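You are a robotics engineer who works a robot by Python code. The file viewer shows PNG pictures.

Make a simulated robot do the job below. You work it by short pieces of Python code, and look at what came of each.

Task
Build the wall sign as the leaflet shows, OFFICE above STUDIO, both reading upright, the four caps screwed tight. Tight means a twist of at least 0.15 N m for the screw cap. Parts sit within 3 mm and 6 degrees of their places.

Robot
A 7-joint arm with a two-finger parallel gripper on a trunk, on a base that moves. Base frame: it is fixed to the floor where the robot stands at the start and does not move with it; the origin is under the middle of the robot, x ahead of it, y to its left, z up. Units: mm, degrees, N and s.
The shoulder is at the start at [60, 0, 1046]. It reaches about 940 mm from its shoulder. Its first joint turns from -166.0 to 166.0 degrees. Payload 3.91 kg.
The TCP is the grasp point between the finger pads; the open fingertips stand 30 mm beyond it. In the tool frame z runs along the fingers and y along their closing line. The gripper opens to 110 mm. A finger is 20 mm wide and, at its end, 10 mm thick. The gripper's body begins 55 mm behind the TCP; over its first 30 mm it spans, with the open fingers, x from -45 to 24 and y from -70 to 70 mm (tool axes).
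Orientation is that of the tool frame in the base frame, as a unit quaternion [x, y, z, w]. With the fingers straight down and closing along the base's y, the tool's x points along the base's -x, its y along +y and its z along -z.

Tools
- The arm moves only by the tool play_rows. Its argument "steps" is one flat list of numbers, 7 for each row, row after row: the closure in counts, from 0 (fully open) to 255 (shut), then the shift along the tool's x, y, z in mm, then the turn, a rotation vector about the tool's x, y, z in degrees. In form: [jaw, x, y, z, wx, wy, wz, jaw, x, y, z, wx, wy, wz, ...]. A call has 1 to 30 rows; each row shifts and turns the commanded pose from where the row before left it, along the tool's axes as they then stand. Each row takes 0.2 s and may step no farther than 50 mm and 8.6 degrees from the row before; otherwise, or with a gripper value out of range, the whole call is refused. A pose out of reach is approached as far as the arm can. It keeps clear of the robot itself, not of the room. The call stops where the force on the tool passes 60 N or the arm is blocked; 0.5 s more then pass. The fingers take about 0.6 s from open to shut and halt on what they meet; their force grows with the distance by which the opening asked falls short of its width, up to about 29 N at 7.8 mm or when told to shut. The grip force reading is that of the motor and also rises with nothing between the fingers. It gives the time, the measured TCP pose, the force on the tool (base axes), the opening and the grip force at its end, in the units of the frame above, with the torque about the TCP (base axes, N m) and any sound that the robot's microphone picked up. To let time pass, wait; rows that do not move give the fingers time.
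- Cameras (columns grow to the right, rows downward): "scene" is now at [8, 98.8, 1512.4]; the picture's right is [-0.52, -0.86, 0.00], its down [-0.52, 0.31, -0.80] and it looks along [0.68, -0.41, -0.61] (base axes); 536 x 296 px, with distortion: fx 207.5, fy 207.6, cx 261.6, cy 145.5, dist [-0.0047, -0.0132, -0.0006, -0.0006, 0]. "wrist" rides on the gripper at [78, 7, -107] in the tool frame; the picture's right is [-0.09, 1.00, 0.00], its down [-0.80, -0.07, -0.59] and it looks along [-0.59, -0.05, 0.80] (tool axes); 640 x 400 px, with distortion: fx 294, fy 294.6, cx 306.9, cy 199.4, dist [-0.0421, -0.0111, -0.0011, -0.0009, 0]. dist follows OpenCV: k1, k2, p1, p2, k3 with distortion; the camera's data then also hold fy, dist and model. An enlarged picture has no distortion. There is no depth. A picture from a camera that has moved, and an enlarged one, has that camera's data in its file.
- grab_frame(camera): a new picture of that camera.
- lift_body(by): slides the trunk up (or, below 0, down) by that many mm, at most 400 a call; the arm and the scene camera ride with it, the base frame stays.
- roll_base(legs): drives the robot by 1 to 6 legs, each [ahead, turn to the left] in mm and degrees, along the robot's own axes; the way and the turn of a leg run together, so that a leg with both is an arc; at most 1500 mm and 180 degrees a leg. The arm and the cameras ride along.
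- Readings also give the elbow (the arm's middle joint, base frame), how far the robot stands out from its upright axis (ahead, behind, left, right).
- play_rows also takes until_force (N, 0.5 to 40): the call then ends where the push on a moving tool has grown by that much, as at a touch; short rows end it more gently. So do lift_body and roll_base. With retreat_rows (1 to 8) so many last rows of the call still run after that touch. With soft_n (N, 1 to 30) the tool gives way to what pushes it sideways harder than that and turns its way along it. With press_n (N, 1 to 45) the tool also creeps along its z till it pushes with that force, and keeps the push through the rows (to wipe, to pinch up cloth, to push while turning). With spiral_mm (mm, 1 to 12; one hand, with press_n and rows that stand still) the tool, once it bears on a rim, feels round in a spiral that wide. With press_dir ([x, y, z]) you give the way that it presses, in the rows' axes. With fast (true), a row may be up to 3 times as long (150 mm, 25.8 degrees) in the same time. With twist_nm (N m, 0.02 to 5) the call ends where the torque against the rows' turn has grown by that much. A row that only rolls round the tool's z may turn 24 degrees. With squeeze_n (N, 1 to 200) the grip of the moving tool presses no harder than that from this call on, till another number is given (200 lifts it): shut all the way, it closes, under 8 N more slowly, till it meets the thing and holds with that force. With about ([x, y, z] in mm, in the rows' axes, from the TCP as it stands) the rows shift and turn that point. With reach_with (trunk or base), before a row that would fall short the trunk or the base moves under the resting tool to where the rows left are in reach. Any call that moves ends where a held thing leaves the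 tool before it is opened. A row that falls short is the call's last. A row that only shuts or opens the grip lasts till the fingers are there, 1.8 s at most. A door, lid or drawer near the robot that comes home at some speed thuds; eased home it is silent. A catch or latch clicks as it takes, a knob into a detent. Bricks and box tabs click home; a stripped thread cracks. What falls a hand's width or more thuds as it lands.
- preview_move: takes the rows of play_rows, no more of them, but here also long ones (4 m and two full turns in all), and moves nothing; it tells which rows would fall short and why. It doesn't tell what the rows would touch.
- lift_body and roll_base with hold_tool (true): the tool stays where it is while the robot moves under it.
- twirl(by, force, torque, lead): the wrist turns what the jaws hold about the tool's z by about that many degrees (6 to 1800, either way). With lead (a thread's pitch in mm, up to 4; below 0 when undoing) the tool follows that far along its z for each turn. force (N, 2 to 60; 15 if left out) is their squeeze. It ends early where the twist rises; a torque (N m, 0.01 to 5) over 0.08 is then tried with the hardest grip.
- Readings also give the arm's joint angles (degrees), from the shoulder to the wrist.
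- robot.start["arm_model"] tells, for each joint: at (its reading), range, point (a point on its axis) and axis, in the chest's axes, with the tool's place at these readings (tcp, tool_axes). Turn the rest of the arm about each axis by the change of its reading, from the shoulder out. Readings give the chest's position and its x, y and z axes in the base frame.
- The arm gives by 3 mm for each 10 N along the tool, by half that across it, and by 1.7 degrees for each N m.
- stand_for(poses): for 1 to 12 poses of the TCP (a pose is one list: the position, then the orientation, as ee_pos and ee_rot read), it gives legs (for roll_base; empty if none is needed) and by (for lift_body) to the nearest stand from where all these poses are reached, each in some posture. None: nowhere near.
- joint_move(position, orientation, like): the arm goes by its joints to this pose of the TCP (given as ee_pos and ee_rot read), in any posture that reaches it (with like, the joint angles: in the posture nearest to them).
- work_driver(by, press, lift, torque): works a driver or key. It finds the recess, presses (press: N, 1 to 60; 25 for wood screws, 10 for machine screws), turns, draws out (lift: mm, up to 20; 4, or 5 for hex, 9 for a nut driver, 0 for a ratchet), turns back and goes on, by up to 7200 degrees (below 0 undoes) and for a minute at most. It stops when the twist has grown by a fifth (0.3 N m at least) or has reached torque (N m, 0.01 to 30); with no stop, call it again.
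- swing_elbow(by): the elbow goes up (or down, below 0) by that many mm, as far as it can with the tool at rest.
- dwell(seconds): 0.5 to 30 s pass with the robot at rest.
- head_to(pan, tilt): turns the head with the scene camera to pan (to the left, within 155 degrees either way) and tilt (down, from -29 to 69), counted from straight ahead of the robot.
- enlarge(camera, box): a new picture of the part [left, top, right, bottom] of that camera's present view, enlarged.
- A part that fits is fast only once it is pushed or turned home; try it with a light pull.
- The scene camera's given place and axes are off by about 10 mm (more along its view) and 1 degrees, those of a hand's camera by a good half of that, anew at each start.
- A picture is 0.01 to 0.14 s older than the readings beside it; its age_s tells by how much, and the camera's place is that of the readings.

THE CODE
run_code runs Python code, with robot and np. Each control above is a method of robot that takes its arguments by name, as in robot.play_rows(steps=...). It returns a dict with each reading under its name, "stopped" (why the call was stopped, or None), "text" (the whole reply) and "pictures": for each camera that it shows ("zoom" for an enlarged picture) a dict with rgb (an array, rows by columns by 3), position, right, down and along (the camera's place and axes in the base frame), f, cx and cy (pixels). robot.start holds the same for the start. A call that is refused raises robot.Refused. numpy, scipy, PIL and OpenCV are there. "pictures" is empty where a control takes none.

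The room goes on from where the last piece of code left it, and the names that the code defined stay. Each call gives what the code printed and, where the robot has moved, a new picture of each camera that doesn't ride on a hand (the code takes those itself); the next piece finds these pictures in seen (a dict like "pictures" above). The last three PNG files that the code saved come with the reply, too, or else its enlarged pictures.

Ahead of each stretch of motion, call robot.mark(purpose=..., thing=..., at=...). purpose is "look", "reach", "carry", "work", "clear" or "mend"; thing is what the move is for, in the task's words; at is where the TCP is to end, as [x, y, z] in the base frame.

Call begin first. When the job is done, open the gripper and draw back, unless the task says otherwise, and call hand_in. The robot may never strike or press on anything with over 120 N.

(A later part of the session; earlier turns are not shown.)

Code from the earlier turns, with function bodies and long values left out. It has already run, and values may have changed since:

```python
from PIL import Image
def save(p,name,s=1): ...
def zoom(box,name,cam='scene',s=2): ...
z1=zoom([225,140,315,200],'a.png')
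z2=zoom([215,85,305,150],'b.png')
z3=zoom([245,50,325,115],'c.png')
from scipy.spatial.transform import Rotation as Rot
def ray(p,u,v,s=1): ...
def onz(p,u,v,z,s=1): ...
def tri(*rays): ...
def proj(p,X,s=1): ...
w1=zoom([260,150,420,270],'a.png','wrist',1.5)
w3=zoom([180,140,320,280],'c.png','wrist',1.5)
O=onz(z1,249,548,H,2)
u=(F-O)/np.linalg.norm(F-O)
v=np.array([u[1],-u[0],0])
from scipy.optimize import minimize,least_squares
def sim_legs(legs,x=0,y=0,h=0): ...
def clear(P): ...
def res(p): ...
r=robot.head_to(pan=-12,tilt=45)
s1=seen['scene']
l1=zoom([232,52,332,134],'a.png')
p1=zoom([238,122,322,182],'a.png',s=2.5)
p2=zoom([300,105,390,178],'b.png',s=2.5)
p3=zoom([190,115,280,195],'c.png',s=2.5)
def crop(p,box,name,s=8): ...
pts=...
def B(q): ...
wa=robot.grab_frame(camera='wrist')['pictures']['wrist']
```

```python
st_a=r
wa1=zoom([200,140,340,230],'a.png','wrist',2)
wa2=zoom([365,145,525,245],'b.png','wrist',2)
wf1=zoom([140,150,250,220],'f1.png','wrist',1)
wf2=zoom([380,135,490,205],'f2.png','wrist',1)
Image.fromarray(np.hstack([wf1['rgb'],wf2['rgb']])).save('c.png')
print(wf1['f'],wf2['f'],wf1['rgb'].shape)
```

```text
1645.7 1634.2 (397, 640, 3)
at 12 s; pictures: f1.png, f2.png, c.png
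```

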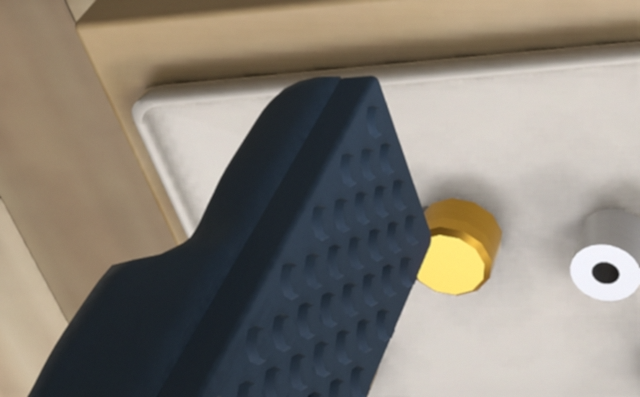

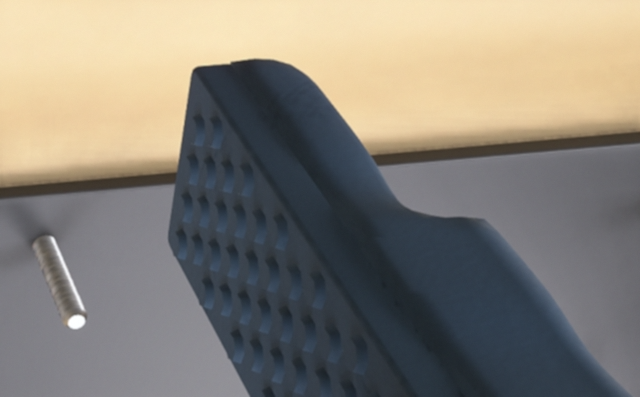

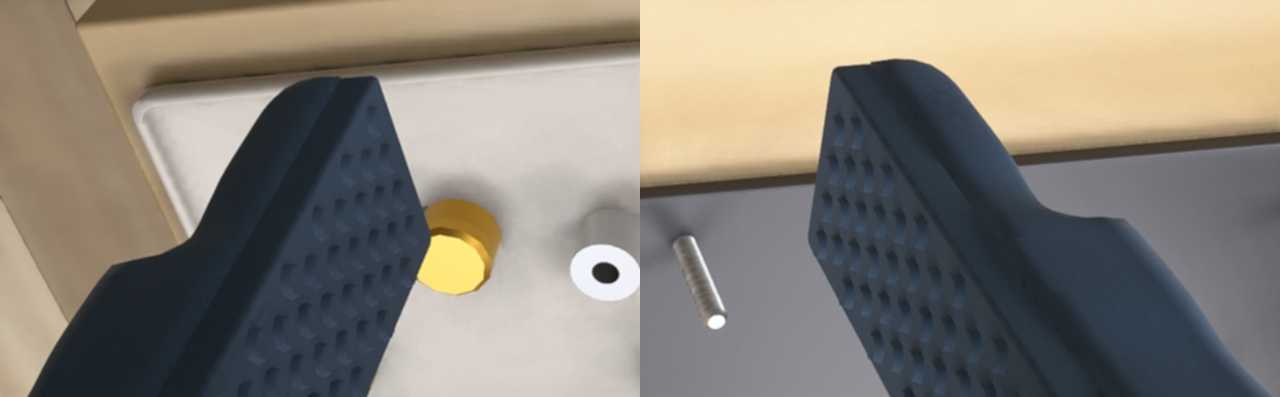

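View /workdir/runs/start0/a.png

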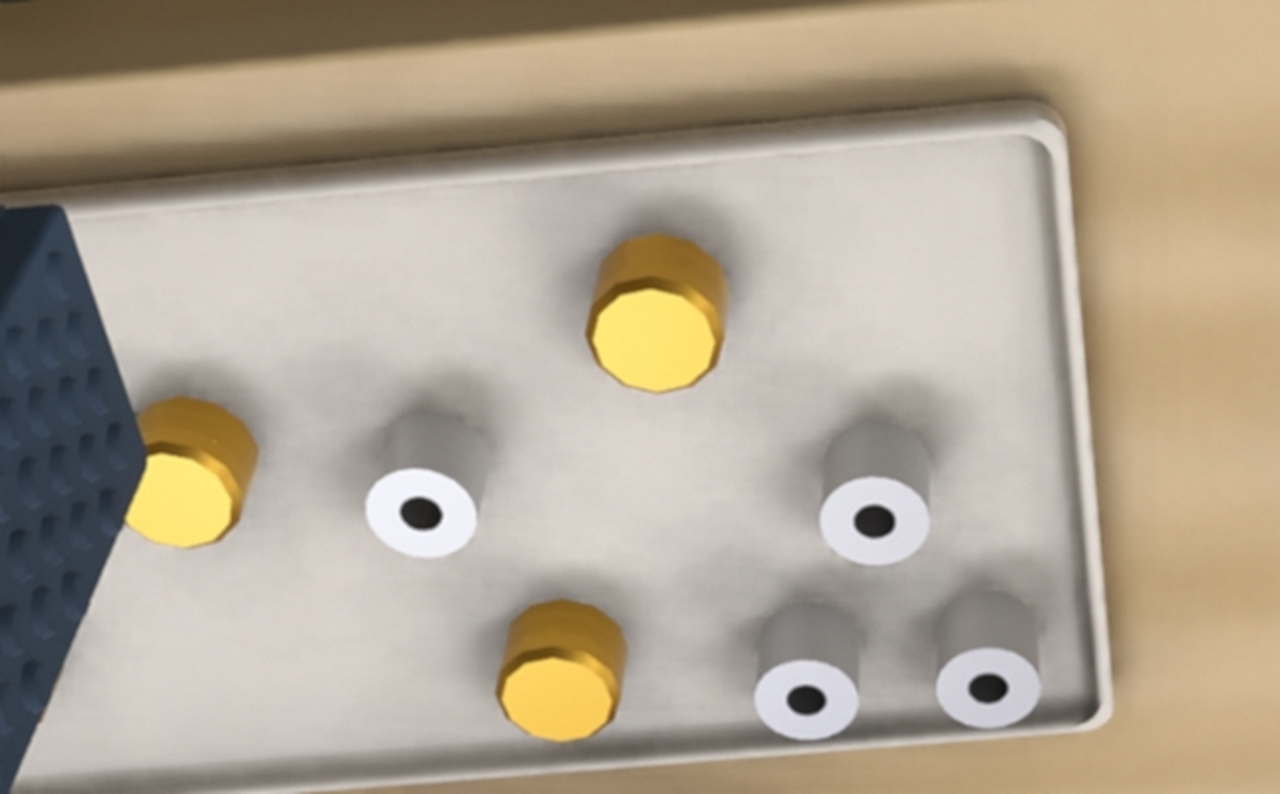

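View /workdir/runs/start0/b.png

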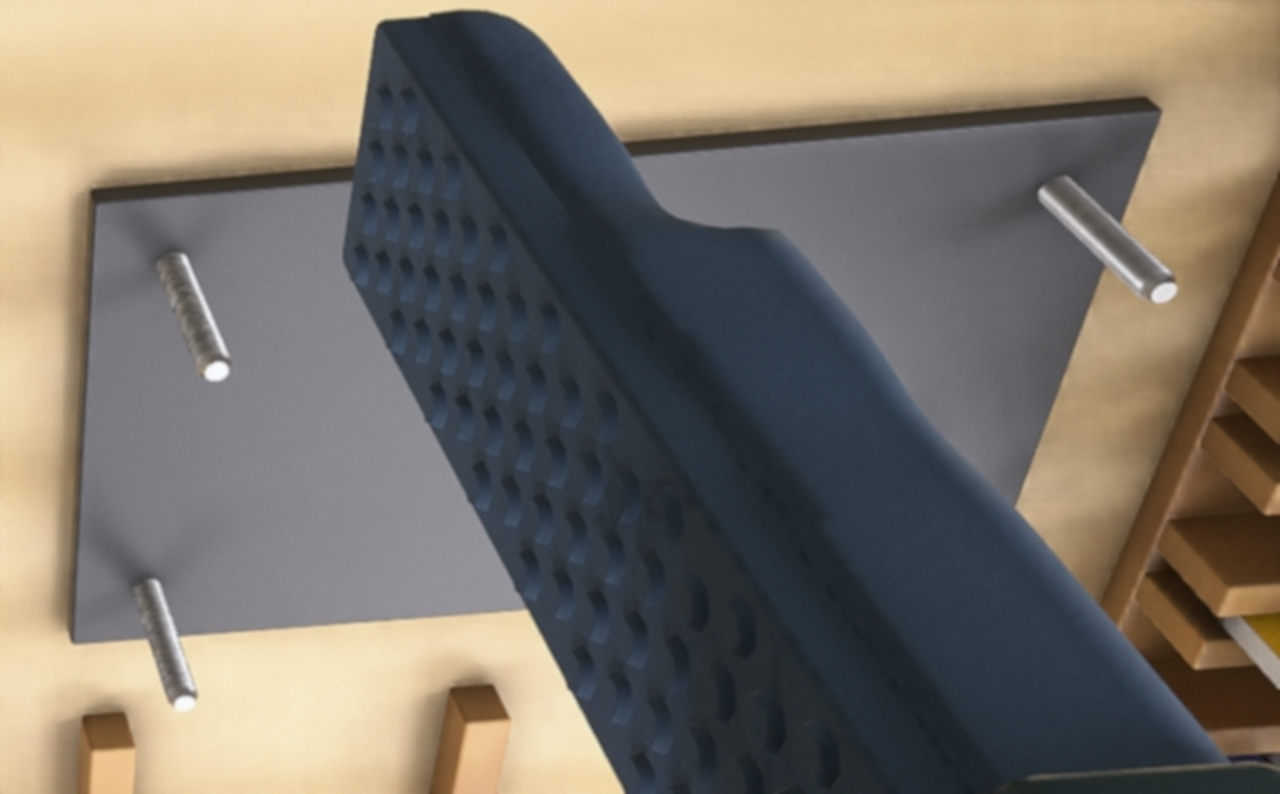

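```python
def camR(p): 
    M=np.stack([p['right'],p['down'],p['along']],1);U_,_,Vt=np.linalg.svd(M);return U_@Vt
def pose(r): return np.array(r['ee_pos'],float),Rot.from_quat(r['ee_rot']).as_matrix()
np.set_printoptions(precision=2,suppress=True,linewidth=150)
for rr,p in((robot.start,w1),(st_a,wa1),(st_a,wa)):
    t,R=pose(rr);print(R.T@(p['position']-t),Rot.from_matrix(R.T@camR(p)).as_rotvec(degrees=True))
g=robot.grab_frame(camera='wrist');print(g.keys(),g['text'])
def subpix(p,uu,vv,s,rad,dark=True):
    g=p['rgb'].astype(float).mean(2);x=(uu+.5)/s-.5;y=(vv+.5)/s-.5
    for it in range(4):
        Y,X=np.mgrid[0:g.shape[0],0:g.shape[1]];m=(X-x)**2+(Y-y)**2<rad**2
        val=g[m];lo,hi=np.percentile(val,5),np.percentile(val,95)
        w=np.clip(((hi-val) if dark else (val-lo))/(hi-lo)*2.5-.75,0,1)
        x,y=(X[m]*w).sum()/w.sum(),(Y[m]*w).sum()/w.sum()
    return (x+.5)*s-.5,(y+.5)*s-.5
OBS=[]  # view, cam, pic, name, normalized xy, sigma(rad)
VIEW={}
def add(view,cam,p,s,d,sig=1.0):
    VIEW.setdefault((view,cam),(np.array(p['position'],float),camR(p)))
    for n,uv in d.items():
        o,dd=ray(p,*uv,s);c=camR(p).T@dd
        OBS.append((view,cam,n,c/np.linalg.norm(c),sig/p['f']))
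add('0','scene',z2,2,{n:a for n,(a,b) in pts.items()},.8)
add('A','scene',p1,2.5,{n:b for n,(a,b) in pts.items()},.8)
add('0','scene',z1,2,{'sp1':subpix(z1,367,281,2,6),'sp2':subpix(z1,439,183,2,6),'sp3':subpix(z1,425,140,2,6),'sp4':subpix(z1,354,172,2,6),'cap1':(485,412),'cap2':(373,350),'cap3':(453,249),'cap4':(288,230),'corner':(249,548)},.8)
add('A','scene',p2,2.5,{'sp2':subpix(p2,534,456,2.5,6),'sp3':subpix(p2,462,466,2.5,6),'sp4':subpix(p2,538,528,2.5,6),'cap1':(860,434),'cap2':(812,517),'cap3':(632,449),'cap4':(651,591),'corner':(1065,645)},.8)
add('0','wrist',w1,1.5,{'sp1':subpix(w1,450,444,1.5,10),'sp2':subpix(w1,275,541,1.5,9),'cap1':(420,218),'cap2':(500,351),'cap3':(311,450),'corner':(786,150)},.8)
add('A','wrist',wa1,2,{'sp1':subpix(wa1,421,513,2,16),'sp2':subpix(wa1,806,700,2,15),'sp3':subpix(wa1,988,688,2,15),'sp4':subpix(wa1,874,521,2,16),'cap3':(559,698),'cap4':(654,340)},.8)
add('A','wrist',wa2,2,{'studFR':(216,371),'studBR':(184,703),'studFL':(1163,292),'cFR':(95,202),'cBR':(72,642),'cFL':(1162,110)},.8)
FING={'fA+':(10,-55,30),'fA-':(-10,-55,30),'fB+':(10,55,30),'fB-':(-10,55,30)}
add('A','wrist',wf1,1,{'fA+':(376,76),'fA-':(431,238)},4)
add('A','wrist',wf2,1,{'fB+':(193,67),'fB-':(167,241)},4)
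t,R=pose(st_a)
for n,q in FING.items(): print(n,proj(wf1,t+R@q),proj(wf2,t+R@q),proj(p2,t+R@q,2.5))
```

```text
[  77.1    8.1 -106. ] [-27.58 -30.12  91.53]
[  77.75    6.59 -104.57] [-27.57 -30.31  91.44]
[  77.75    6.59 -104.57] [-27.57 -30.31  91.44]
dict_keys(['stopped', 'text', 'taken', 'pictures']) taken
fA+ [[355.14  44.13]] [[-998.68  130.77]] [[1175.26  462.66]]
fA- [[416.26 222.31]] [[-937.99  307.71]] [[1126.73  410.1 ]]
fB+ [[1568.67  -51.78]] [[206.37  35.54]] [[795.3  527.22]]
fB- [[1540.7   140.37]] [[178.59 226.34]] [[754.98 471.45]]
at 12 s; pictures: none, as the robot has not moved
```

```python
TOOLV={'0':pose(robot.start),'A':pose(st_a)}
LEVEL=[['sp1','sp2','sp3','sp4'],['cap1','cap2','cap3','cap4'],['studFL','studFR','studBL','studBR'],['cFL','cFR','cBL','cBR']]
RECT=[['studFL','studFR','studBR','studBL'],['cFL','cFR','cBR','cBL']]
PRIOR={}
def mount():
    T=[];Q=[]
    for (vw,cam),(o,Rc) in VIEW.items():
        if cam=='wrist' and vw in TOOLV:
            t,R=TOOLV[vw];T.append(R.T@(o-t));Q.append(R.T@Rc)
    return np.mean(T,0),Rot.from_matrix(Q).mean().as_matrix()
rv=lambda w:Rot.from_rotvec(w,degrees=True).as_matrix()
def BA(verbose=True):
    global PT,CAL,VC,MT,MR,FW
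    mt,mR=mount()
    names=sorted({o[2] for o in OBS if o[2] not in FING})
    names=[n for n in names if len({(o[0],o[1]) for o in OBS if o[2]==n})>1]
    views=list(VIEW)
    X0=[tri(*[(VIEW[o[0],o[1]][0],VIEW[o[0],o[1]][1]@o[3]) for o in OBS if o[2]==n])[0] for n in names]
    ob=[o for o in OBS if o[2] in names or o[2] in FING]
    nv=len(views)
    def unpack(x):
        cal={'scene':x[0:7],'wrist':x[7:14]};odo=x[14:17];fw=x[17:19]
        vn=x[19:19+6*nv].reshape(-1,6);P=dict(zip(names,x[19+6*nv:].reshape(-1,3)))
        Rn=rv(vn[:,3:]);Rc_={k:rv(c[3:6]) for k,c in cal.items()}
        vc={}
        for i,k in enumerate(views):
            o,Rc=VIEW[k];c=cal[k[1]]
            o2=o+Rc@c[:3]+vn[i,:3];R2=Rn[i]@Rc@Rc_[k[1]]
            if k[0]=='0':
                Rz=rv([0,0,odo[2]]);o2=Rz@o2+[odo[0],odo[1],0];R2=Rz@R2
            vc[k]=(o2,R2)
        return cal,odo,fw,vn,P,vc,mt+mR@cal['wrist'][:3],mR@Rc_['wrist']
    def res(x):
        cal,odo,fw,vn,P,vc,Mt,Mr=unpack(x);r=[]
        for vw,cam,n,c,sg in ob:
            if n in FING:
                q=np.array(FING[n],float);q[0]*=1+fw[0]/10;q[2]+=fw[1]
                if cam=='wrist': d=Mr.T@(q-Mt)
                else:
                    t,R=TOOLV[vw];o,Rc=vc[vw,cam];d=Rc.T@(t+R@q-o)
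            else:
                o,Rc=vc[vw,cam];d=Rc.T@(P[n]-o)
            r+=list((d[:2]/d[2]*(1+cal[cam][6]/100)-c[:2]/c[2])/sg)
        r+=list(cal['scene']/[7,7,12,.8,.8,.8,.4])+list(cal['wrist']/[4,4,7,.5,.5,.5,.4])+list(odo/[4,4,.4])+list((fw+[.5,0])/[1,.5])+list((vn/[.6,.6,.6,.08,.08,.08]).ravel())
        for g in LEVEL:
            z=[P[n][2] for n in g if n in P]
            if z: r+=list((np.array(z)-np.mean(z))/.15)
        for g in RECT:
            if all(n in P for n in g):
                a,b,c,d=[P[n] for n in g];r+=list((a+c-b-d)/.1)+[(np.linalg.norm(a-c)-np.linalg.norm(b-d))/.1]
        for n,(q,sg) in PRIOR.items():
            if n in P: r+=list((P[n]-q)/sg)
        return np.array(r)
    x0=np.r_[np.zeros(19+6*nv),np.ravel(X0)]
    s=least_squares(res,x0,loss='soft_l1',f_scale=2,x_scale='jac',max_nfev=30)
    CAL,odo,FW,vn,PT,VC,MT,MR=unpack(s.x)
    sd=np.sqrt(np.diag(np.linalg.inv(s.jac.T@s.jac)))
    if verbose:
        print('cal',CAL,'\nsd',sd[:14],'odo',odo,'fw',FW,'cost',s.cost,len(ob));print('mount',MT)
        for i,n in enumerate(names): print(n,PT[n],B(PT[n])[:2],sd[19+6*nv+3*i:][:3])
        e=s.fun[:2*len(ob)].reshape(-1,2)
        for o,k in zip(ob,e):
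            if np.abs(k).max()>2: print('big',o[:3],k)
        if verbose>1:
            for k,n_ in zip(views,vn): print(k,n_)
BA()
```

```text
cal {'scene': array([  4.14,  -8.15, -11.87,  -0.3 ,   0.54,  -0.93,  -0.09]), 'wrist': array([-2.31, -2.53, -3.54, -0.11,  0.33,  0.16, -0.03])} 
sd [3.14 2.8  4.66 0.17 0.22 0.17 0.38 0.73 0.75 0.92 0.24 0.23 0.16 0.38] odo [-0.06  0.63  0.12] fw [-0.55  0.03] cost 8.640604782182702 61
mount [  81.76    5.41 -106.63]
cBL [ 908.6  -411.57  883.73] [470.74 168.53] [1.93 2.73 2.84]
cBR [ 728.61 -355.41  883.72] [282.2  169.52] [1.33 2.35 2.83]
cFL [ 940.87 -308.14  883.73] [470.17  60.17] [1.92 2.15 2.83]
cFR [ 760.89 -251.98  883.72] [281.63  61.17] [1.17 1.75 2.83]
cap1 [ 482.89 -219.41  896.31] [  6.82 114.34] [2.02 1.77 2.65]
cap2 [ 536.42 -196.61  896.28] [50.93 76.4 ] [1.79 1.63 2.65]
cap3 [ 573.67 -259.11  896.3 ] [105.37 124.68] [1.64 1.83 2.65]
cap4 [ 622.33 -200.07  896.29] [133.85  53.67] [1.35 1.51 2.65]
corner [ 481.96 -109.35  877.22] [-27.4    9.73] [2.06 1.54 2.8 ]
oBL [ 797.96 -510.31  893.57] [395.21 296.14] [1.88 3.45 2.99]
oFL [ 806.05 -478.6   893.61] [393.32 263.47] [1.81 3.23 2.97]
oFR [ 686.03 -448.34  893.01] [269.76 270.99] [1.72 2.97 2.9 ]
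sp1 [ 573.05 -213.76  898.71] [91.04 81.64] [1.62 1.62 2.63]
sp2 [ 613.82 -274.77  898.69] [148.37 127.44] [1.47 1.87 2.64]
sp3 [ 643.71 -284.63  898.7 ] [179.84 127.78] [1.37 1.91 2.64]
sp4 [ 640.37 -244.34  898.7 ] [164.46  90.4 ] [1.32 1.69 2.64]
studBL [ 899.15 -393.88  918.19] [456.38 154.52] [1.8  2.6  2.61]
studBR [ 746.81 -346.55  918.21] [296.85 155.56] [1.26 2.26 2.61]
studFL [ 922.66 -318.22  918.19] [455.87  75.29] [1.78 2.17 2.61]
studFR [ 770.32 -270.88  918.21] [296.35  76.33] [1.15 1.81 2.6 ]
at 12 s; pictures: none, as the robot has not moved
```

```python
SC=np.mean([PT[n] for n in RECT[0]],0)
ex=PT['studFR']+PT['studBR']-PT['studFL']-PT['studBL'];ex[2]=0;ex/=np.linalg.norm(ex)
WR=np.stack([ex,np.cross([0,0,1],ex),[0,0,1]],1);WO=np.array([SC[0],SC[1],0])
W=lambda q:(np.array(q,float)-WO)@WR
Wi=lambda q:np.array(q,float)@WR.T+WO
def cpose(view,cam,p):
    if (view,cam) in VC: return VC[view,cam]
    c=CAL[cam];Rc=camR(p);return p['position']+Rc@c[:3],Rc@rv(c[3:6])
def cdir(cam,p,uv,s):
    o,d=ray(p,*uv,s);c=camR(p).T@d;c=c/c[2];c[:2]/=1+CAL[cam][6]/100;return c/np.linalg.norm(c)
def cray(view,cam,p,uv,s):
    o,R=cpose(view,cam,p);return W(o),WR.T@R@cdir(cam,p,uv,s)
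def tray_(p,uv,s): return MT,MR@cdir('wrist',p,uv,s)
def hit(r_,ax,val):
    o,d=r_;return o+d*(val-o[ax])/d[ax]
def cpix(cam,p,D,s):
    D=np.atleast_2d(D).copy();D[:,:2]*=1+CAL[cam][6]/100
    return proj(p,p['position']+D@camR(p).T,s)
def cproj(view,cam,p,X,s=1):
    o,R=cpose(view,cam,p);return cpix(cam,p,(Wi(np.atleast_2d(X))-o)@R,s)
def tproj(p,X,s=1): return cpix('wrist',p,(np.atleast_2d(X)-MT)@MR,s)
for n,a,b in [('bookfair TR',(z2,(531,78),2),(p3,(722,33),2.5)),('bookfair TL',(z3,(252,300),2),(p3,(303,80),2.5)),('yellow TR',(z2,(470,175),2),(p3,(746,216),2.5)),('teal2 TR',(z2,(402,140),2),(p3,(721,249),2.5)),('teal1 TR',(z2,(338,145),2),(p3,(737,325),2.5)),('red TR',(z2,(285,250),2),(p3,(800,510),2.5)),('rack FR',(z2,(268,352),2),(p3,(824,645),2.5)),
 ('panel TR',(z1,(832,228),2),(p2,(828,50),2.5)),('leaflet BL',(z2,(711,317),2),(p1,(210,122),2.5)),('rack FL',(z1,(548,185),2),(p2,(464,388),2.5)),('cover TL',(z1,(575,3),2),(p2,(470,168),2.5))]:
    print(n,tri(cray('0','scene',*a),cray('A','scene',*b)))
print('cd leaflet TR',tri(cray('0','scene',z3,(703,183),2),cray('A','scene',l1,(36,80),2)))
for uv in [(572,217),(612,215),(642,302),(595,304)]: print('studio',hit(cray('0','scene',z2,uv,2),2,881))
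print('cd leaflet BR',hit(cray('0','scene',z2,(682,250),2),2,879),'rack BR',hit(cray('0','scene',z2,(552,326),2),2,878))
for uv in [(333,292),(361,296),(322,540),(352,540),(545,330)]: print('w3',[hit(cray('0','wrist',w3,uv,1.5),2,z) for z in (990,995)])
for uv in [(412,92),(420,102),(822,41),(828,50),(470,168),(810,124)]: print('p2',[hit(cray('A','scene',p2,uv,2.5),2,z) for z in (990,995)])
print('panel BL',hit(cray('A','scene',p2,(369,296),2.5),2,884))
for n in PT: print(n,W(PT[n]))
print('shoulder',W(np.array(st_a['chest position'])+60*np.array(st_a['chest axes'][0])),'tcp',W(st_a['ee_pos']),WR.T@pose(st_a)[1])
for uv in [(228,547),(1022,497),(160,675),(1098,632)]: print('rail',hit(tray_(wa,uv,2),2,-55),hit(tray_(wa,uv,2),0,15))
for uv in [(100,795),(180,688),(1095,642),(1200,795)]: print('housing',hit(tray_(wa,uv,2),0,22))
t,R=pose(st_a)
def s2tool(view,p,uv,s):
    t,R=TOOLV[view];o,d=cray(view,'scene',p,uv,s);return R.T@(Wi(o)-t),R.T@WR@d
for uv in [(884,368),(935,300),(820,183),(862,97),(960,215)]: print('body',hit(s2tool('A',p2,uv,2.5),1,52))
```

```text
bookfair TR (array([-128.99,   89.81, 1055.37]), [0.44467328060041733, 0.4446732806004418])
bookfair TL (array([-286.5 ,   90.29, 1056.32]), [0.6228865985647547, 0.6228865985648656])
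yellow TR (array([-128.55,   51.03,  994.2 ]), [0.06240967289056638, 0.062409672890412146])
teal2 TR (array([-142.87,   11.55, 1015.6 ]), [0.8118933721920769, 0.8118933721919114])
teal1 TR (array([-142.92,  -28.43, 1015.92]), [0.7720299364846727, 0.772029936484734])
red TR (array([-128.59,  -67.38,  954.61]), [0.30905580434427515, 0.30905580434433433])
rack FR (array([-123.14,  -82.88,  885.98]), [1.3590729482272372, 1.3590729482272879])
panel TR (array([394.3 , 127.  , 995.69]), [0.36525868887167123, 0.36525868887167007])
leaflet BL (array([-112.3 ,  212.67,  881.69]), [0.3828054381707929, 0.3828054381711428])
rack FL (array([225.57,  65.41, 884.61]), [0.04929870950468933, 0.04929870950462376])
cover TL (array([212.49,  81.69, 987.23]), [7.003636348252743, 7.0036363482528765])
cd leaflet TR (array([-201.93,  368.29, 1143.07]), [1.5429806722207622, 1.5429806722208221])
studio [-270.84  156.03  881.  ]
studio [-267.94  185.62  881.  ]
studio [-141.7   172.52  881.  ]
studio [-145.68  140.43  881.  ]
cd leaflet BR [-209.96  221.85  879.  ] rack BR [-128.43  106.18  878.  ]
w3 [array([387.94, 134.35, 990.  ]), array([392.23, 133.28, 995.  ])]
w3 [array([388.11, 127.33, 990.  ]), array([392.39, 126.4 , 995.  ])]
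w3 [array([290.7 , 134.57, 990.  ]), array([296.94, 133.49, 995.  ])]
w3 [array([292.56, 125.78, 990.  ]), array([298.76, 124.88, 995.  ])]
w3 [array([386.63,  79.9 , 990.  ]), array([390.94,  79.93, 995.  ])]
p2 [array([209.7 , 140.93, 990.  ]), array([205.88, 134.84, 995.  ])]
p2 [array([210.18, 133.78, 990.  ]), array([206.36, 127.76, 995.  ])]
p2 [array([401.96, 140.96, 990.  ]), array([396.3 , 134.88, 995.  ])]
p2 [array([400.9 , 134.39, 990.  ]), array([395.25, 128.37, 995.  ])]
p2 [array([212.11,  88.71, 990.  ]), array([208.27,  83.12, 995.  ])]
p2 [array([364.68,  88.3 , 990.  ]), array([359.38,  82.72, 995.  ])]
panel BL [208.61 129.91 884.  ]
cBL [-94.04  53.71 883.73]
cBR [ 94.51  53.48 883.72]
cFL [-94.16 -54.65 883.73]
cFR [ 94.38 -54.87 883.72]
cap1 [369.52  -3.48 896.31]
cap2 [325.17 -41.14 896.28]
cap3 [271.05   7.5  896.3 ]
cap4 [242.1  -63.33 896.29]
corner [ 403.06 -108.31  877.22]
oBL [-17.67 180.83 893.57]
oFL [-15.99 148.15 893.61]
oFR [107.61 154.86 893.01]
sp1 [285.1  -35.63 898.71]
sp2 [228.06  10.53 898.69]
sp3 [196.59  11.08 898.7 ]
sp4 [211.73 -26.41 898.7 ]
studBL [-79.76  39.62 918.19]
studBR [ 79.77  39.62 918.21]
studFL [-79.76 -39.62 918.19]
studFR [ 79.76 -39.62 918.21]
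shoulder [ -62.17 -446.68 1046.6 ] tcp [ 179.14 -193.23 1132.3 ] [[-0.01 -1.   -0.  ]
 [-1.    0.01 -0.  ]
 [ 0.    0.   -1.  ]]
rail [ 23.09 -52.86 -55.  ] [ 15.   -60.9  -47.88]
rail [ 22.97  53.63 -55.  ] [ 15.    60.17 -48.  ]
rail [-10.39 -84.   -55.  ] [ 15.   -59.36 -69.23]
rail [-12.6   79.35 -55.  ] [ 15.    57.73 -70.1 ]
housing [ 22.   -51.76 -86.54]
housing [ 22.   -49.02 -74.74]
housing [ 22.    51.23 -75.01]
housing [ 22.    52.43 -91.12]
body [ 21.97  52.   -50.94]
body [ 25.63  52.   -75.44]
body [-20.19  52.   -72.04]
body [-19.44  52.   -97.85]
body [ 20.83  52.   -95.96]
at 12 s; pictures: none, as the robot has not moved
```

```python
MT0=np.array([77.6,7,-106.8]);MR0=pose(robot.start)[1].T@camR(w1)
def mount(): return MT0,MR0
def toolof(p):
    R=camR(p)@MR0.T;return p['position']-R@MT0,R
TOOLV={'0':toolof(w1),'A':toolof(wa)}
def here():
    p=robot.grab_frame(camera='wrist')['pictures']['wrist'];t,R=toolof(p);return W(t),WR.T@R
R0=np.array([[0,-1,0],[-1,0,0],[0,0,-1.]])
def ori(psi=0,tilt=0,lean=0):
    # psi: yaw about +Z; tilt>0: the body leans to the camera's side
    return rv([0,0,psi])@R0@rv([0,-tilt,0])@rv([lean,0,0])
cnt=lambda g:float(np.clip(255*(1-g/110),0,255))
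CMD=[*here(),110.]
def path(wps,vmax=42,wmax=7.5,acc=14,blend=40,vend=None):
    # wps: (pos,R,gap[,blend]); corners are rounded, speed eases in and out
    P=[CMD[0]]+[np.array(w[0],float) for w in wps];Rs=[CMD[1]]+[w[1] for w in wps];G=[CMD[2]]+[w[2] for w in wps]
    n=len(wps);k=vmax/wmax
    dw=[Rot.from_matrix(Rs[i+1]@Rs[i].T).as_rotvec(degrees=True) for i in range(n)]
    L=[max(np.linalg.norm(P[i+1]-P[i]),k*np.linalg.norm(dw[i]),1e-3) for i in range(n)]
    bl=[0]+[(wps[i][3] if len(wps[i])>3 else blend) for i in range(n-1)]+[0]
    fin=[min(bl[i]/L[i],.5 if i<n-1 else .9) for i in range(n)];fout=[min(bl[i+1]/L[i],.5 if i>0 else .9) for i in range(n)]
    S=[]
    for i in range(n):
        for f in np.linspace(fin[i],1-fout[i],120): S.append((P[i]+f*(P[i+1]-P[i]),rv(f*dw[i])@Rs[i],G[i]+f*(G[i+1]-G[i])))
        if i<n-1:
            for t in np.linspace(0,1,60):
                a=-fout[i]*(1-t)**2;b=fin[i+1]*t*t
                S.append((P[i+1]+a*(P[i+1]-P[i])+b*(P[i+2]-P[i+1]),rv(b*dw[i+1])@rv(a*dw[i])@Rs[i+1],G[i+1]+a*(G[i+1]-G[i])+b*(G[i+2]-G[i+1])))
    Ps=np.array([s[0] for s in S]);Rr=Rot.from_matrix([s[1] for s in S]);Gs=np.array([s[2] for s in S])
    ds=np.maximum(np.linalg.norm(np.diff(Ps,axis=0),axis=1),k*np.degrees((Rr[1:]*Rr[:-1].inv()).magnitude()))+1e-7
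    s=np.r_[0,np.cumsum(ds)];T=s[-1]
    ss=np.linspace(0,T,2001);sm=(ss[1:]+ss[:-1])/2
    vel=np.minimum(vmax,np.sqrt(2*acc*np.minimum(sm,T-sm)));tt=np.r_[0,np.cumsum(np.diff(ss)/vel)]
    N=max(1,int(np.ceil(tt[-1])));sq=np.clip(np.interp(np.linspace(0,tt[-1],N+1)[1:],tt,ss),0,T)
    from scipy.spatial.transform import Slerp
    Rq=Slerp(s,Rr)(sq).as_matrix()
    return [(np.array([np.interp(q,s,Ps[:,j]) for j in range(3)]),Rq[i],float(np.interp(q,s,Gs))) for i,q in enumerate(sq)]
def torows(seq):
    p,R=CMD[0],CMD[1];rows=[]
    for q,Q,g in seq:
        rows.append([round(cnt(g))]+[float(x) for x in R.T@(q-p)]+[float(x) for x in Rot.from_matrix(R.T@Q).as_rotvec(degrees=True)]);p,R=q,Q
    return rows
KNOWN=('clock','ee_pos','ee_rot','wrist_force','ft_torque','finger_gap','gripper_force','joint angles','elbow','trunk travel','robot x','stands out','chest','head pan')
def report(r):
    global LAST
    LAST=r;p,R=here()
    print('t',r['clock'],'at',p,'ee',W(r['ee_pos']),'err',p-CMD[0],Rot.from_matrix(R@CMD[1].T).as_rotvec(degrees=True),'\n  F',np.array(r['wrist_force'])@WR,'T',np.array(r['ft_torque'])@WR,'gap',r['finger_gap'],'grip',r['gripper_force'],'J',r['joint angles'],'elb',W(r['elbow']),'chest',r['chest position'][2])
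    ex_=[l for l in r['text'].split('\n') if not l.startswith(KNOWN)]
    if ex_ or r['stopped']: print('  ',r['stopped'],ex_)
    return p,R
def play(seq,**kw):
    for i in range(0,len(seq),30):
        part=seq[i:i+30]
        r=robot.play_rows(steps=sum(torows(part),[]),**kw)
        CMD[:]=list(part[-1])
        p,R=report(r)
        if r['stopped'] or np.linalg.norm(p-CMD[0])>4:
            CMD[0],CMD[1]=p,R;print('  resynced');break
    return r
def go(wps,vmax=42,wmax=7.5,acc=14,blend=40,**kw): return play(path(wps,vmax,wmax,acc,blend),**kw)
def prev(wps,**kw):
    seq=path(wps,**kw);n=len(seq)
    if n>30: seq=seq[::-1][::2][::-1]
    print(n,'rows',robot.preview_move(steps=sum(torows(seq),[]))['text'])
def mark(purpose,thing,at): robot.mark(purpose=purpose,thing=thing,at=[float(x) for x in Wi(at)])
def wzoom(X,half,name=None,s=2,tool=False,cam='wrist'):
    p=robot.grab_frame(camera=cam)['pictures'][cam]
    uv=tproj(p,X) if tool else cproj(None,cam,p,X)
    h,w_=p['rgb'].shape[:2]
    box=[max(0,uv[:,0].min()-half),max(0,uv[:,1].min()-half),min(w_,uv[:,0].max()+half),min(h,uv[:,1].max()+half)]
    z=robot.enlarge(camera=cam,box=[int(b) for b in box])['pictures']['zoom']
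    if name: save(z,name,s)
    return z
BA(False)
print(CMD)
q=W(PT['sp4']);tgt=np.array([q[0],q[1],q[2]+30+22])
mark('reach','spacer',[q[0],q[1],q[2]+19])
r=go([(tgt+[0,0,35],ori(0),34),(tgt,ori(0),34)])
wb=robot.grab_frame(camera='wrist')['pictures']['wrist'];save(wb,'a.png',2)
wb1=wzoom([W(PT[n]) for n in('sp2','sp3','sp4','cap4')],30,'b.png')
```

```text
[array([ 179.78, -193.18, 1130.24]), array([[-0.01, -1.  ,  0.  ],
       [-1.  ,  0.01,  0.  ],
       [-0.  , -0.  , -1.  ]]), 110.0]
t 14.6 at [211.56 -24.44 951.71] ee [211.   -26.15 950.4 ] err [-0.02  2.03  1.8 ] [-0.05  0.18  0.25] 
  F [-0.32 -0.31 -0.3 ] T [-0.01 -0.01 -0.02] gap 32.6 grip 0.0 J [-0.4, 36.4, -44.4, 102.6, 31.0, 54.2, -58.3] elb [ -33.79 -202.21 1336.4 ] chest 1046.7
   None ["joints allow a turn about the tool's z of: [260.0, -190.0]"]
at 15 s; pictures: scene, a.png, b.png
```

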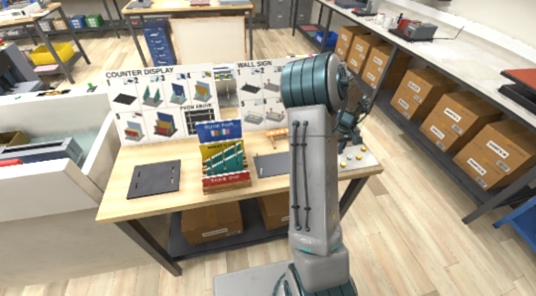

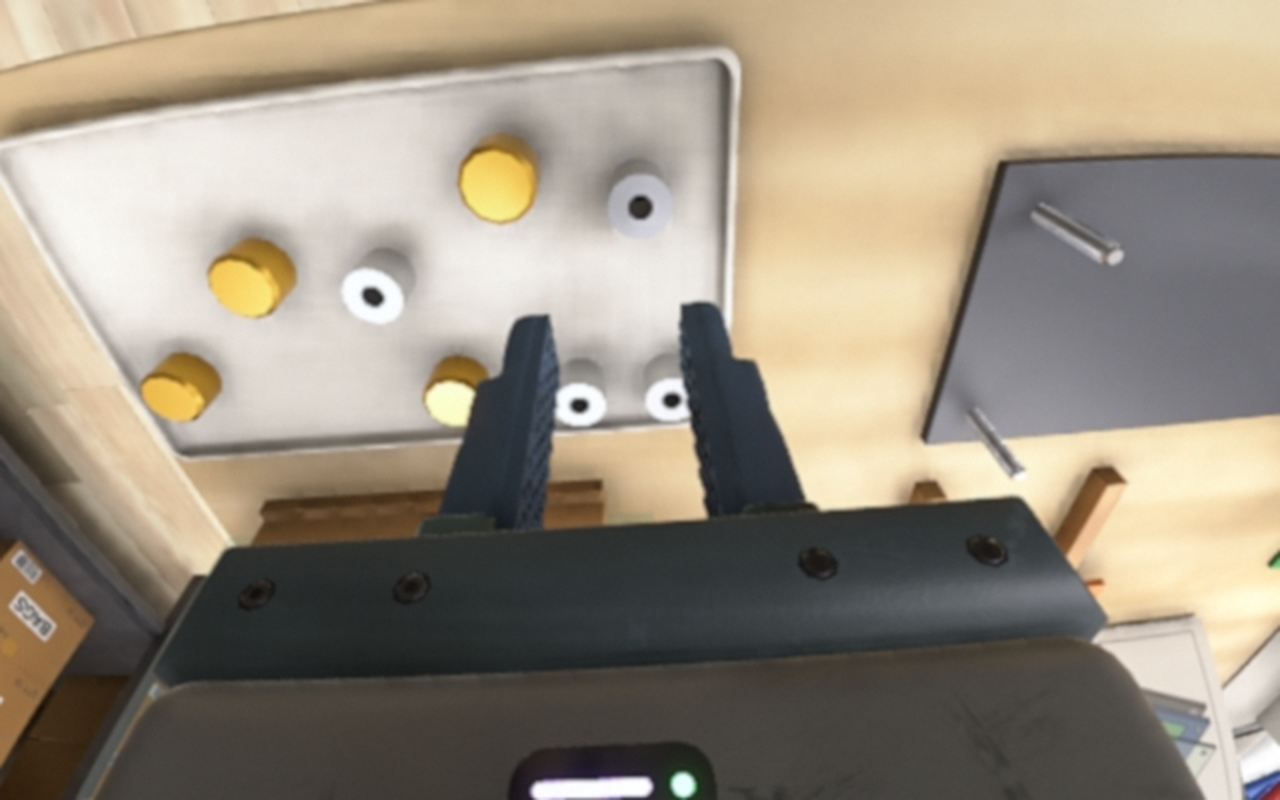

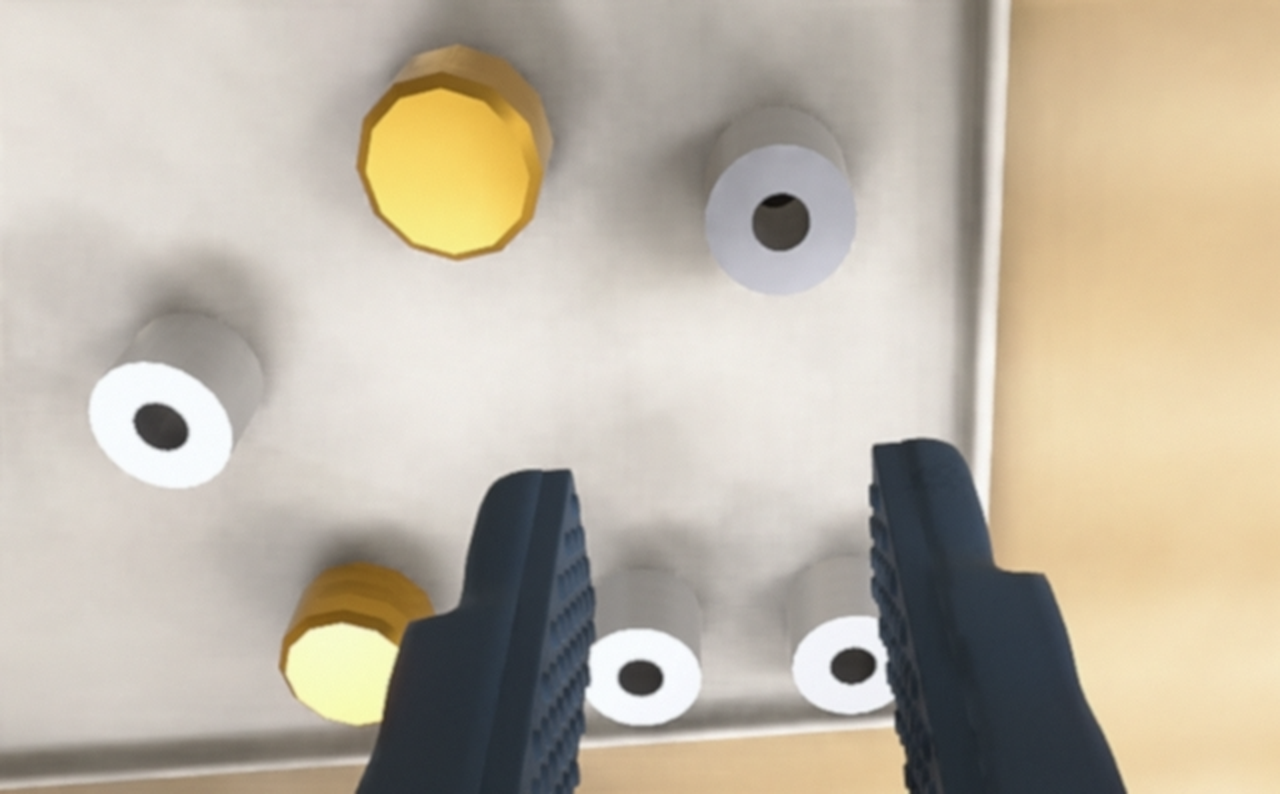

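```python
def meanpose(L): return np.mean([a for a,b in L],0),Rot.from_matrix([b for a,b in L]).mean().as_matrix()
def newview(name):
    p=robot.grab_frame(camera='wrist')['pictures']['wrist']
    t,R=meanpose([toolof(p),pose(LAST),(Wi(CMD[0]),WR@CMD[1])])
    TOOLV[name]=(t,R);VIEW[name,'wrist']=(t+R@MT0,R@MR0);CMDV[name]=(CMD[0].copy(),CMD[1].copy(),toolof(p),pose(LAST))
CMDV={}
for n,rr,p in(('0',robot.start,w1),('A',st_a,wa)):
    t,R=meanpose([toolof(p),pose(rr)]);TOOLV[n]=(t,R);VIEW[n,'wrist']=(t+R@MT0,R@MR0)
newview('B')
add('B','wrist',wb1,2,{'sp1':subpix(wb1,161,426,2,20),'sp2':subpix(wb1,640,678,2,16),'sp3':subpix(wb1,853,665,2,14),'sp4':subpix(wb1,781,222,2,22),'cap4':(448.5,170.5)},.8)
wb2=wzoom([W(PT[n]) for n in('studFR','studBR','cFR','cBR')],12,'a.png')
wb3=wzoom([W(PT[n]) for n in('cap1','cap2','sp1')],28,'b.png')
wb4=zoom([590,255,640,305],'c.png','wrist',1.5)
print(here(),here())
```

```text
(array([211.56, -24.44, 951.71]), array([[ 0., -1., -0.],
       [-1., -0., -0.],
       [ 0.,  0., -1.]])) (array([211.56, -24.44, 951.71]), array([[ 0., -1., -0.],
       [-1., -0., -0.],
       [ 0.,  0., -1.]]))
at 15 s; pictures: a.png, b.png, c.png
```

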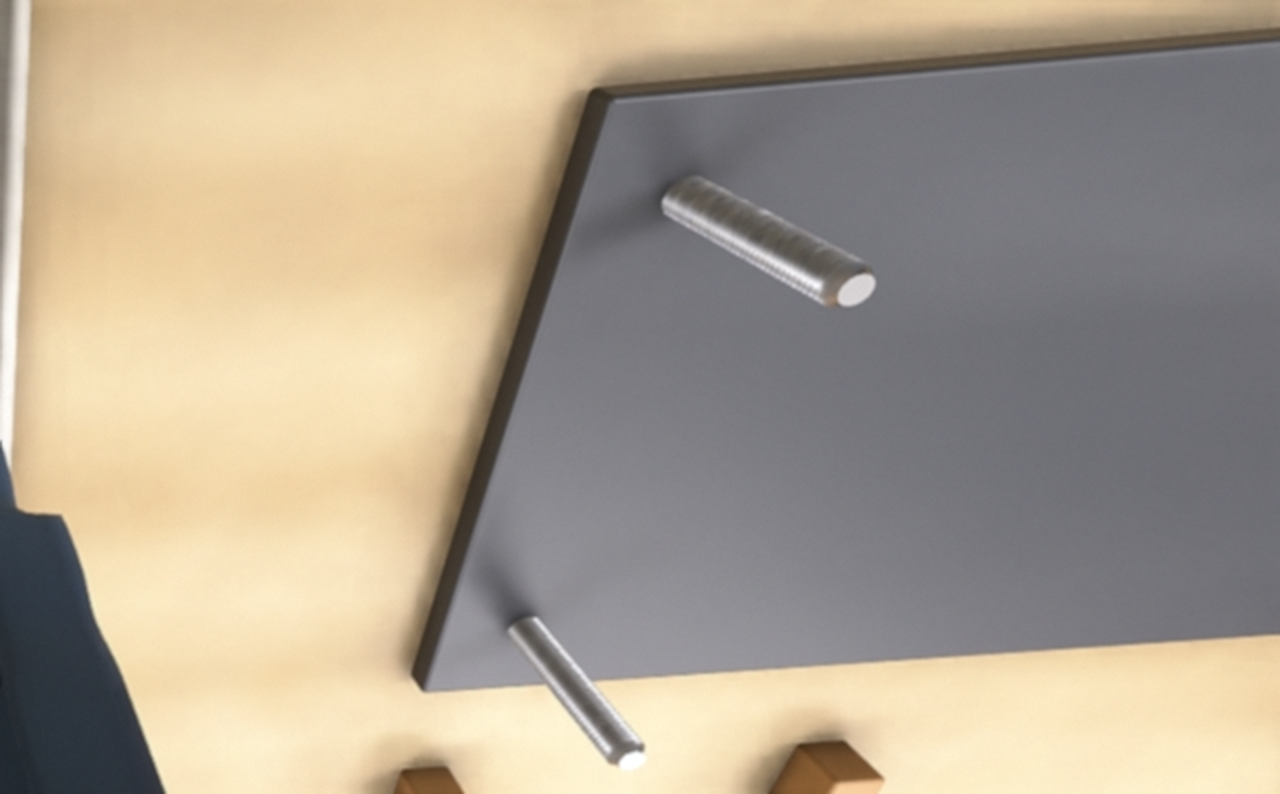

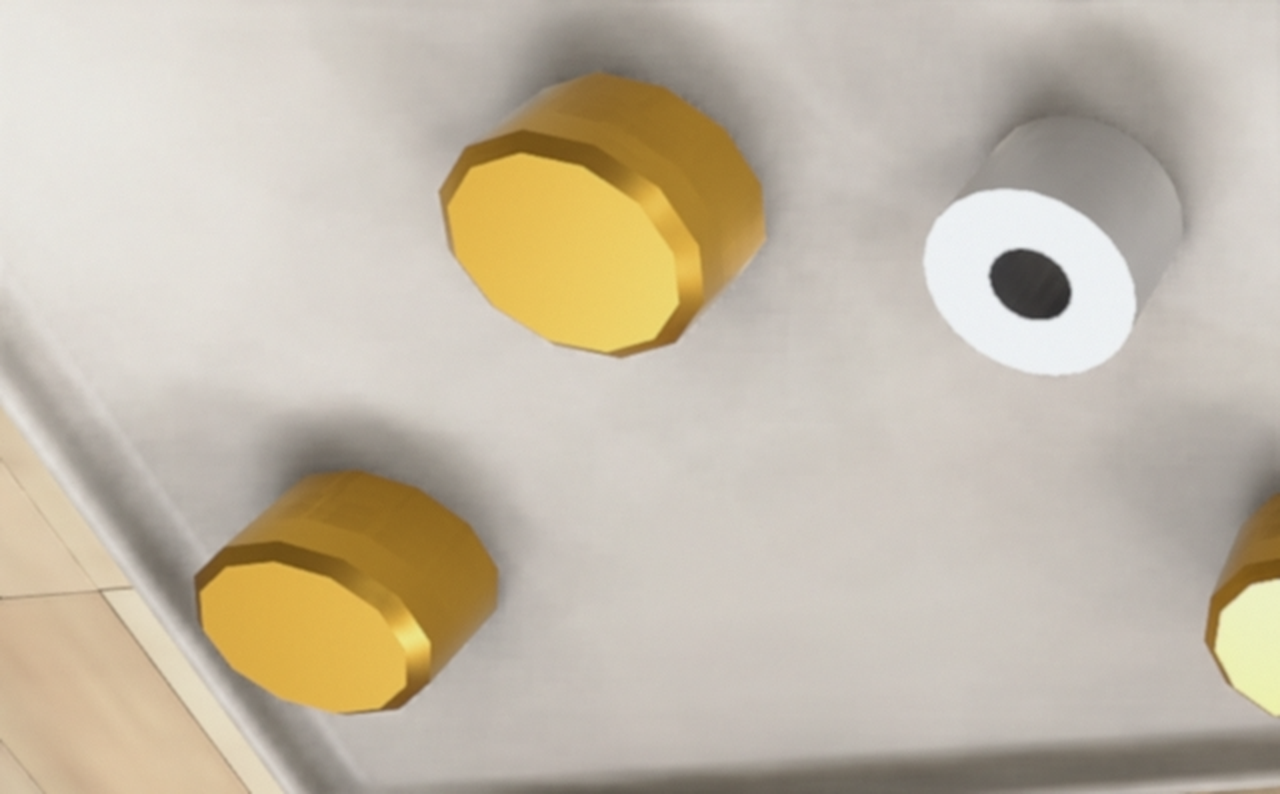

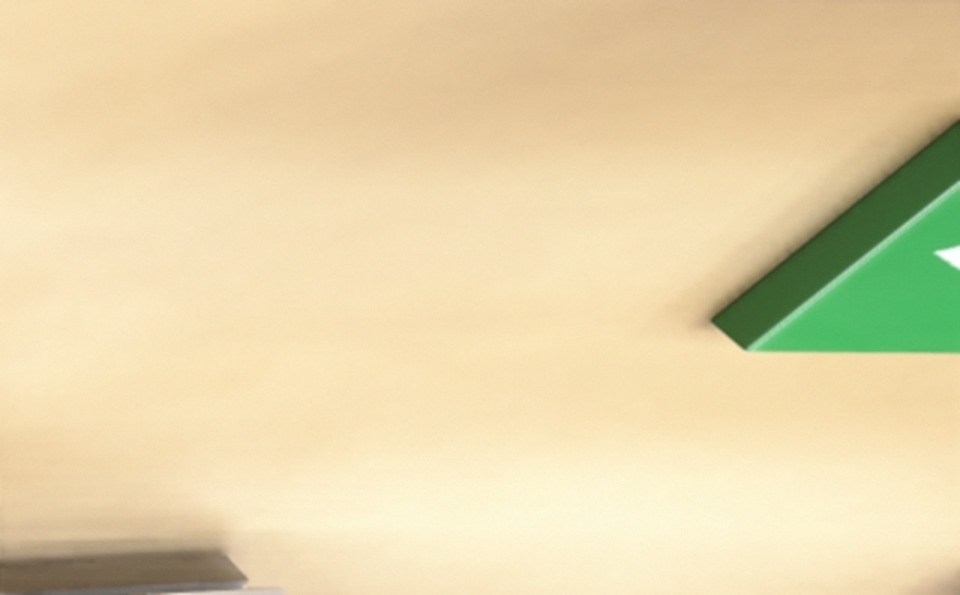

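```python
add('B','wrist',wb2,2,{'studFR':(856,289.5),'studBR':(631.5,761),'cFR':(610,98),'cBR':(426,692)},.8)
add('B','wrist',wb3,2,{'cap2':(563.5,253),'cap1':(304,638),'sp1':subpix(wb3,1031,284,2,28)},1)
FING.update({'fC+':(10,-16.3,30),'fD+':(10,16.3,30)})
add('B','wrist',wb1,2,{'fC+':(571,469),'fD+':(872,444)},3)
BA(2)
for n in PT: print(n,W(PT[n]))
z=PT['sp4'][2]
print('spacer',[hit(cray('B','wrist',wb1,uv,2),2,z) for uv in[(705,221),(856,219),(752,222),(810,222)]])
q=W(PT['sp4'])
print('spacer bottom',hit(cray('B','wrist',wb1,(779,106),2),1,q[1]-9),hit(cray('B','wrist',wb1,(645,566),2),1,W(PT['sp2'])[1]-9))
q=W(PT['studFR']);print('stud foot',hit(cray('B','wrist',wb2,(686,198),2),0,q[0]),[hit(cray('B','wrist',wb2,uv,2),2,PT['cFR'][2]) for uv in[(661,204),(694,177)]],[hit(cray('B','wrist',wb2,uv,2),2,q[2]) for uv in[(837,293),(875,286)]])
print('table',hit(cray('B','wrist',wb2,(591,89),2),0,W(PT['cFR'])[0]))
def truetool(view):
    o,Rc=VC[view,'wrist'];R=Rc@MR.T;return W(o-R@MT),WR.T@R
print(truetool('B'),CMD[0])
```

```text
cal {'scene': array([  2.94,  -9.57, -12.6 ,  -0.37,   0.51,  -0.92,  -0.12]), 'wrist': array([-2.87, -3.51, -2.48, -0.24,  0.58,  0.17,  0.16])} 
sd [2.79 2.53 4.34 0.16 0.2  0.16 0.38 0.49 0.54 0.88 0.15 0.15 0.14 0.35] odo [ 0.58 -0.84  0.04] fw [-0.54  0.02] cost 337.7557152622384 75
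mount [  82.13    4.52 -106.71]
cBL [ 910.19 -413.6   883.24] [472.87 169.97] [1.35 1.54 1.32]
cBR [ 729.55 -357.55  883.21] [283.74 171.28] [0.81 1.22 1.32]
cFL [ 942.35 -309.93  883.2 ] [472.12  61.43] [1.33 1.28 1.32]
cFR [ 761.71 -253.88  883.16] [282.98  62.74] [0.72 0.87 1.31]
cap1 [ 483.62 -220.9   896.4 ] [  7.97 115.53] [1.18 0.93 1.27]
cap2 [ 537.37 -198.06  896.33] [52.28 77.49] [0.94 0.8  1.27]
cap3 [ 574.88 -260.38  896.3 ] [106.9  125.52] [0.83 0.92 1.28]
cap4 [ 623.47 -201.2   896.33] [135.28  54.41] [0.64 0.71 1.27]
corner [ 483.23 -110.67  877.04] [-25.79  10.61] [1.25 0.97 1.51]
oBL [ 799.15 -512.55  892.96] [397.02 297.91] [1.43 2.07 1.7 ]
oFL [ 807.26 -480.76  893.04] [395.12 265.16] [1.37 1.93 1.67]
oFR [ 687.11 -450.28  892.54] [271.38 272.5 ] [1.22 1.72 1.62]
sp1 [ 574.24 -215.21  898.56] [92.61 82.67] [0.8  0.78 1.28]
sp2 [ 614.81 -276.04  898.56] [149.7  128.35] [0.72 0.92 1.28]
sp3 [ 644.55 -285.97  898.55] [181.05 128.81] [0.68 0.95 1.28]
sp4 [ 643.92 -244.37  898.58] [167.85  89.35] [1.14 1.24 1.28]
studBL [ 900.32 -396.17  917.73] [458.18 156.36] [1.26 1.45 1.22]
studBR [ 747.53 -348.51  917.74] [298.14 157.21] [0.79 1.16 1.21]
studFL [ 924.07 -320.06  917.75] [457.76  76.63] [1.23 1.26 1.21]
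studFR [ 771.29 -272.39  917.77] [297.72  77.47] [0.72 0.91 1.2 ]
big ('0', 'scene', 'sp4') [-3.14 -1.08]
big ('A', 'scene', 'sp4') [-0.8   2.34]
big ('A', 'wrist', 'sp4') [ 6.98 -6.47]
big ('B', 'wrist', 'sp4') [-20.78 129.97]
('0', 'scene') [-0.12 -0.11  0.02 -0.03  0.04 -0.02]
('A', 'scene') [ 0.08 -0.12  0.03 -0.03 -0.02  0.01]
('0', 'wrist') [ 0.14  0.09  0.21  0.02 -0.04  0.  ]
('A', 'wrist') [-0.05 -0.09 -0.25 -0.01  0.04 -0.02]
('B', 'wrist') [-0.04  0.23 -0.02  0.04 -0.04  0.03]
cBL [-96.16  55.17 883.24]
cBR [ 92.98  55.25 883.21]
cFL [-96.11 -53.37 883.2 ]
cFR [ 93.03 -53.29 883.16]
cap1 [368.38  -2.28 896.4 ]
cap2 [323.83 -40.04 896.33]
cap3 [269.52   8.34 896.3 ]
cap4 [240.67 -62.58 896.33]
corner [ 401.46 -107.43  877.04]
oBL [-19.48 182.62 892.96]
oFL [-17.78 149.85 893.04]
oFR [106.   156.39 892.54]
sp1 [283.53 -34.6  898.56]
sp2 [226.74  11.46 898.56]
sp3 [195.39  12.11 898.55]
sp4 [208.33 -27.43 898.58]
studBL [-81.56  41.46 917.73]
studBR [ 78.49  41.28 917.74]
studFL [-81.65 -38.27 917.75]
studFR [ 78.39 -38.46 917.77]
spacer [array([211.39, -54.9 , 898.58]), array([193.65, -53.59, 898.58]), array([205.88, -54.3 , 898.58]), array([199.07, -53.71, 898.58])]
spacer bottom [197.99 -36.43 779.76] [225.65   2.46 882.31]
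stud foot [ 78.39 -38.46 884.26] [array([ 80.9 , -37.43, 883.16]), array([ 77.53, -41.04, 883.16])] [array([ 80.52, -38.25, 917.77]), array([ 76.26, -38.78, 917.77])]
table [ 93.03 -53.18 878.15]
(array([211.39, -25.99, 950.58]), array([[ 0., -1., -0.],
       [-1., -0., -0.],
       [ 0.,  0., -1.]])) [211.58 -26.47 949.91]
at 15 s; pictures: none, as the robot has not moved
```

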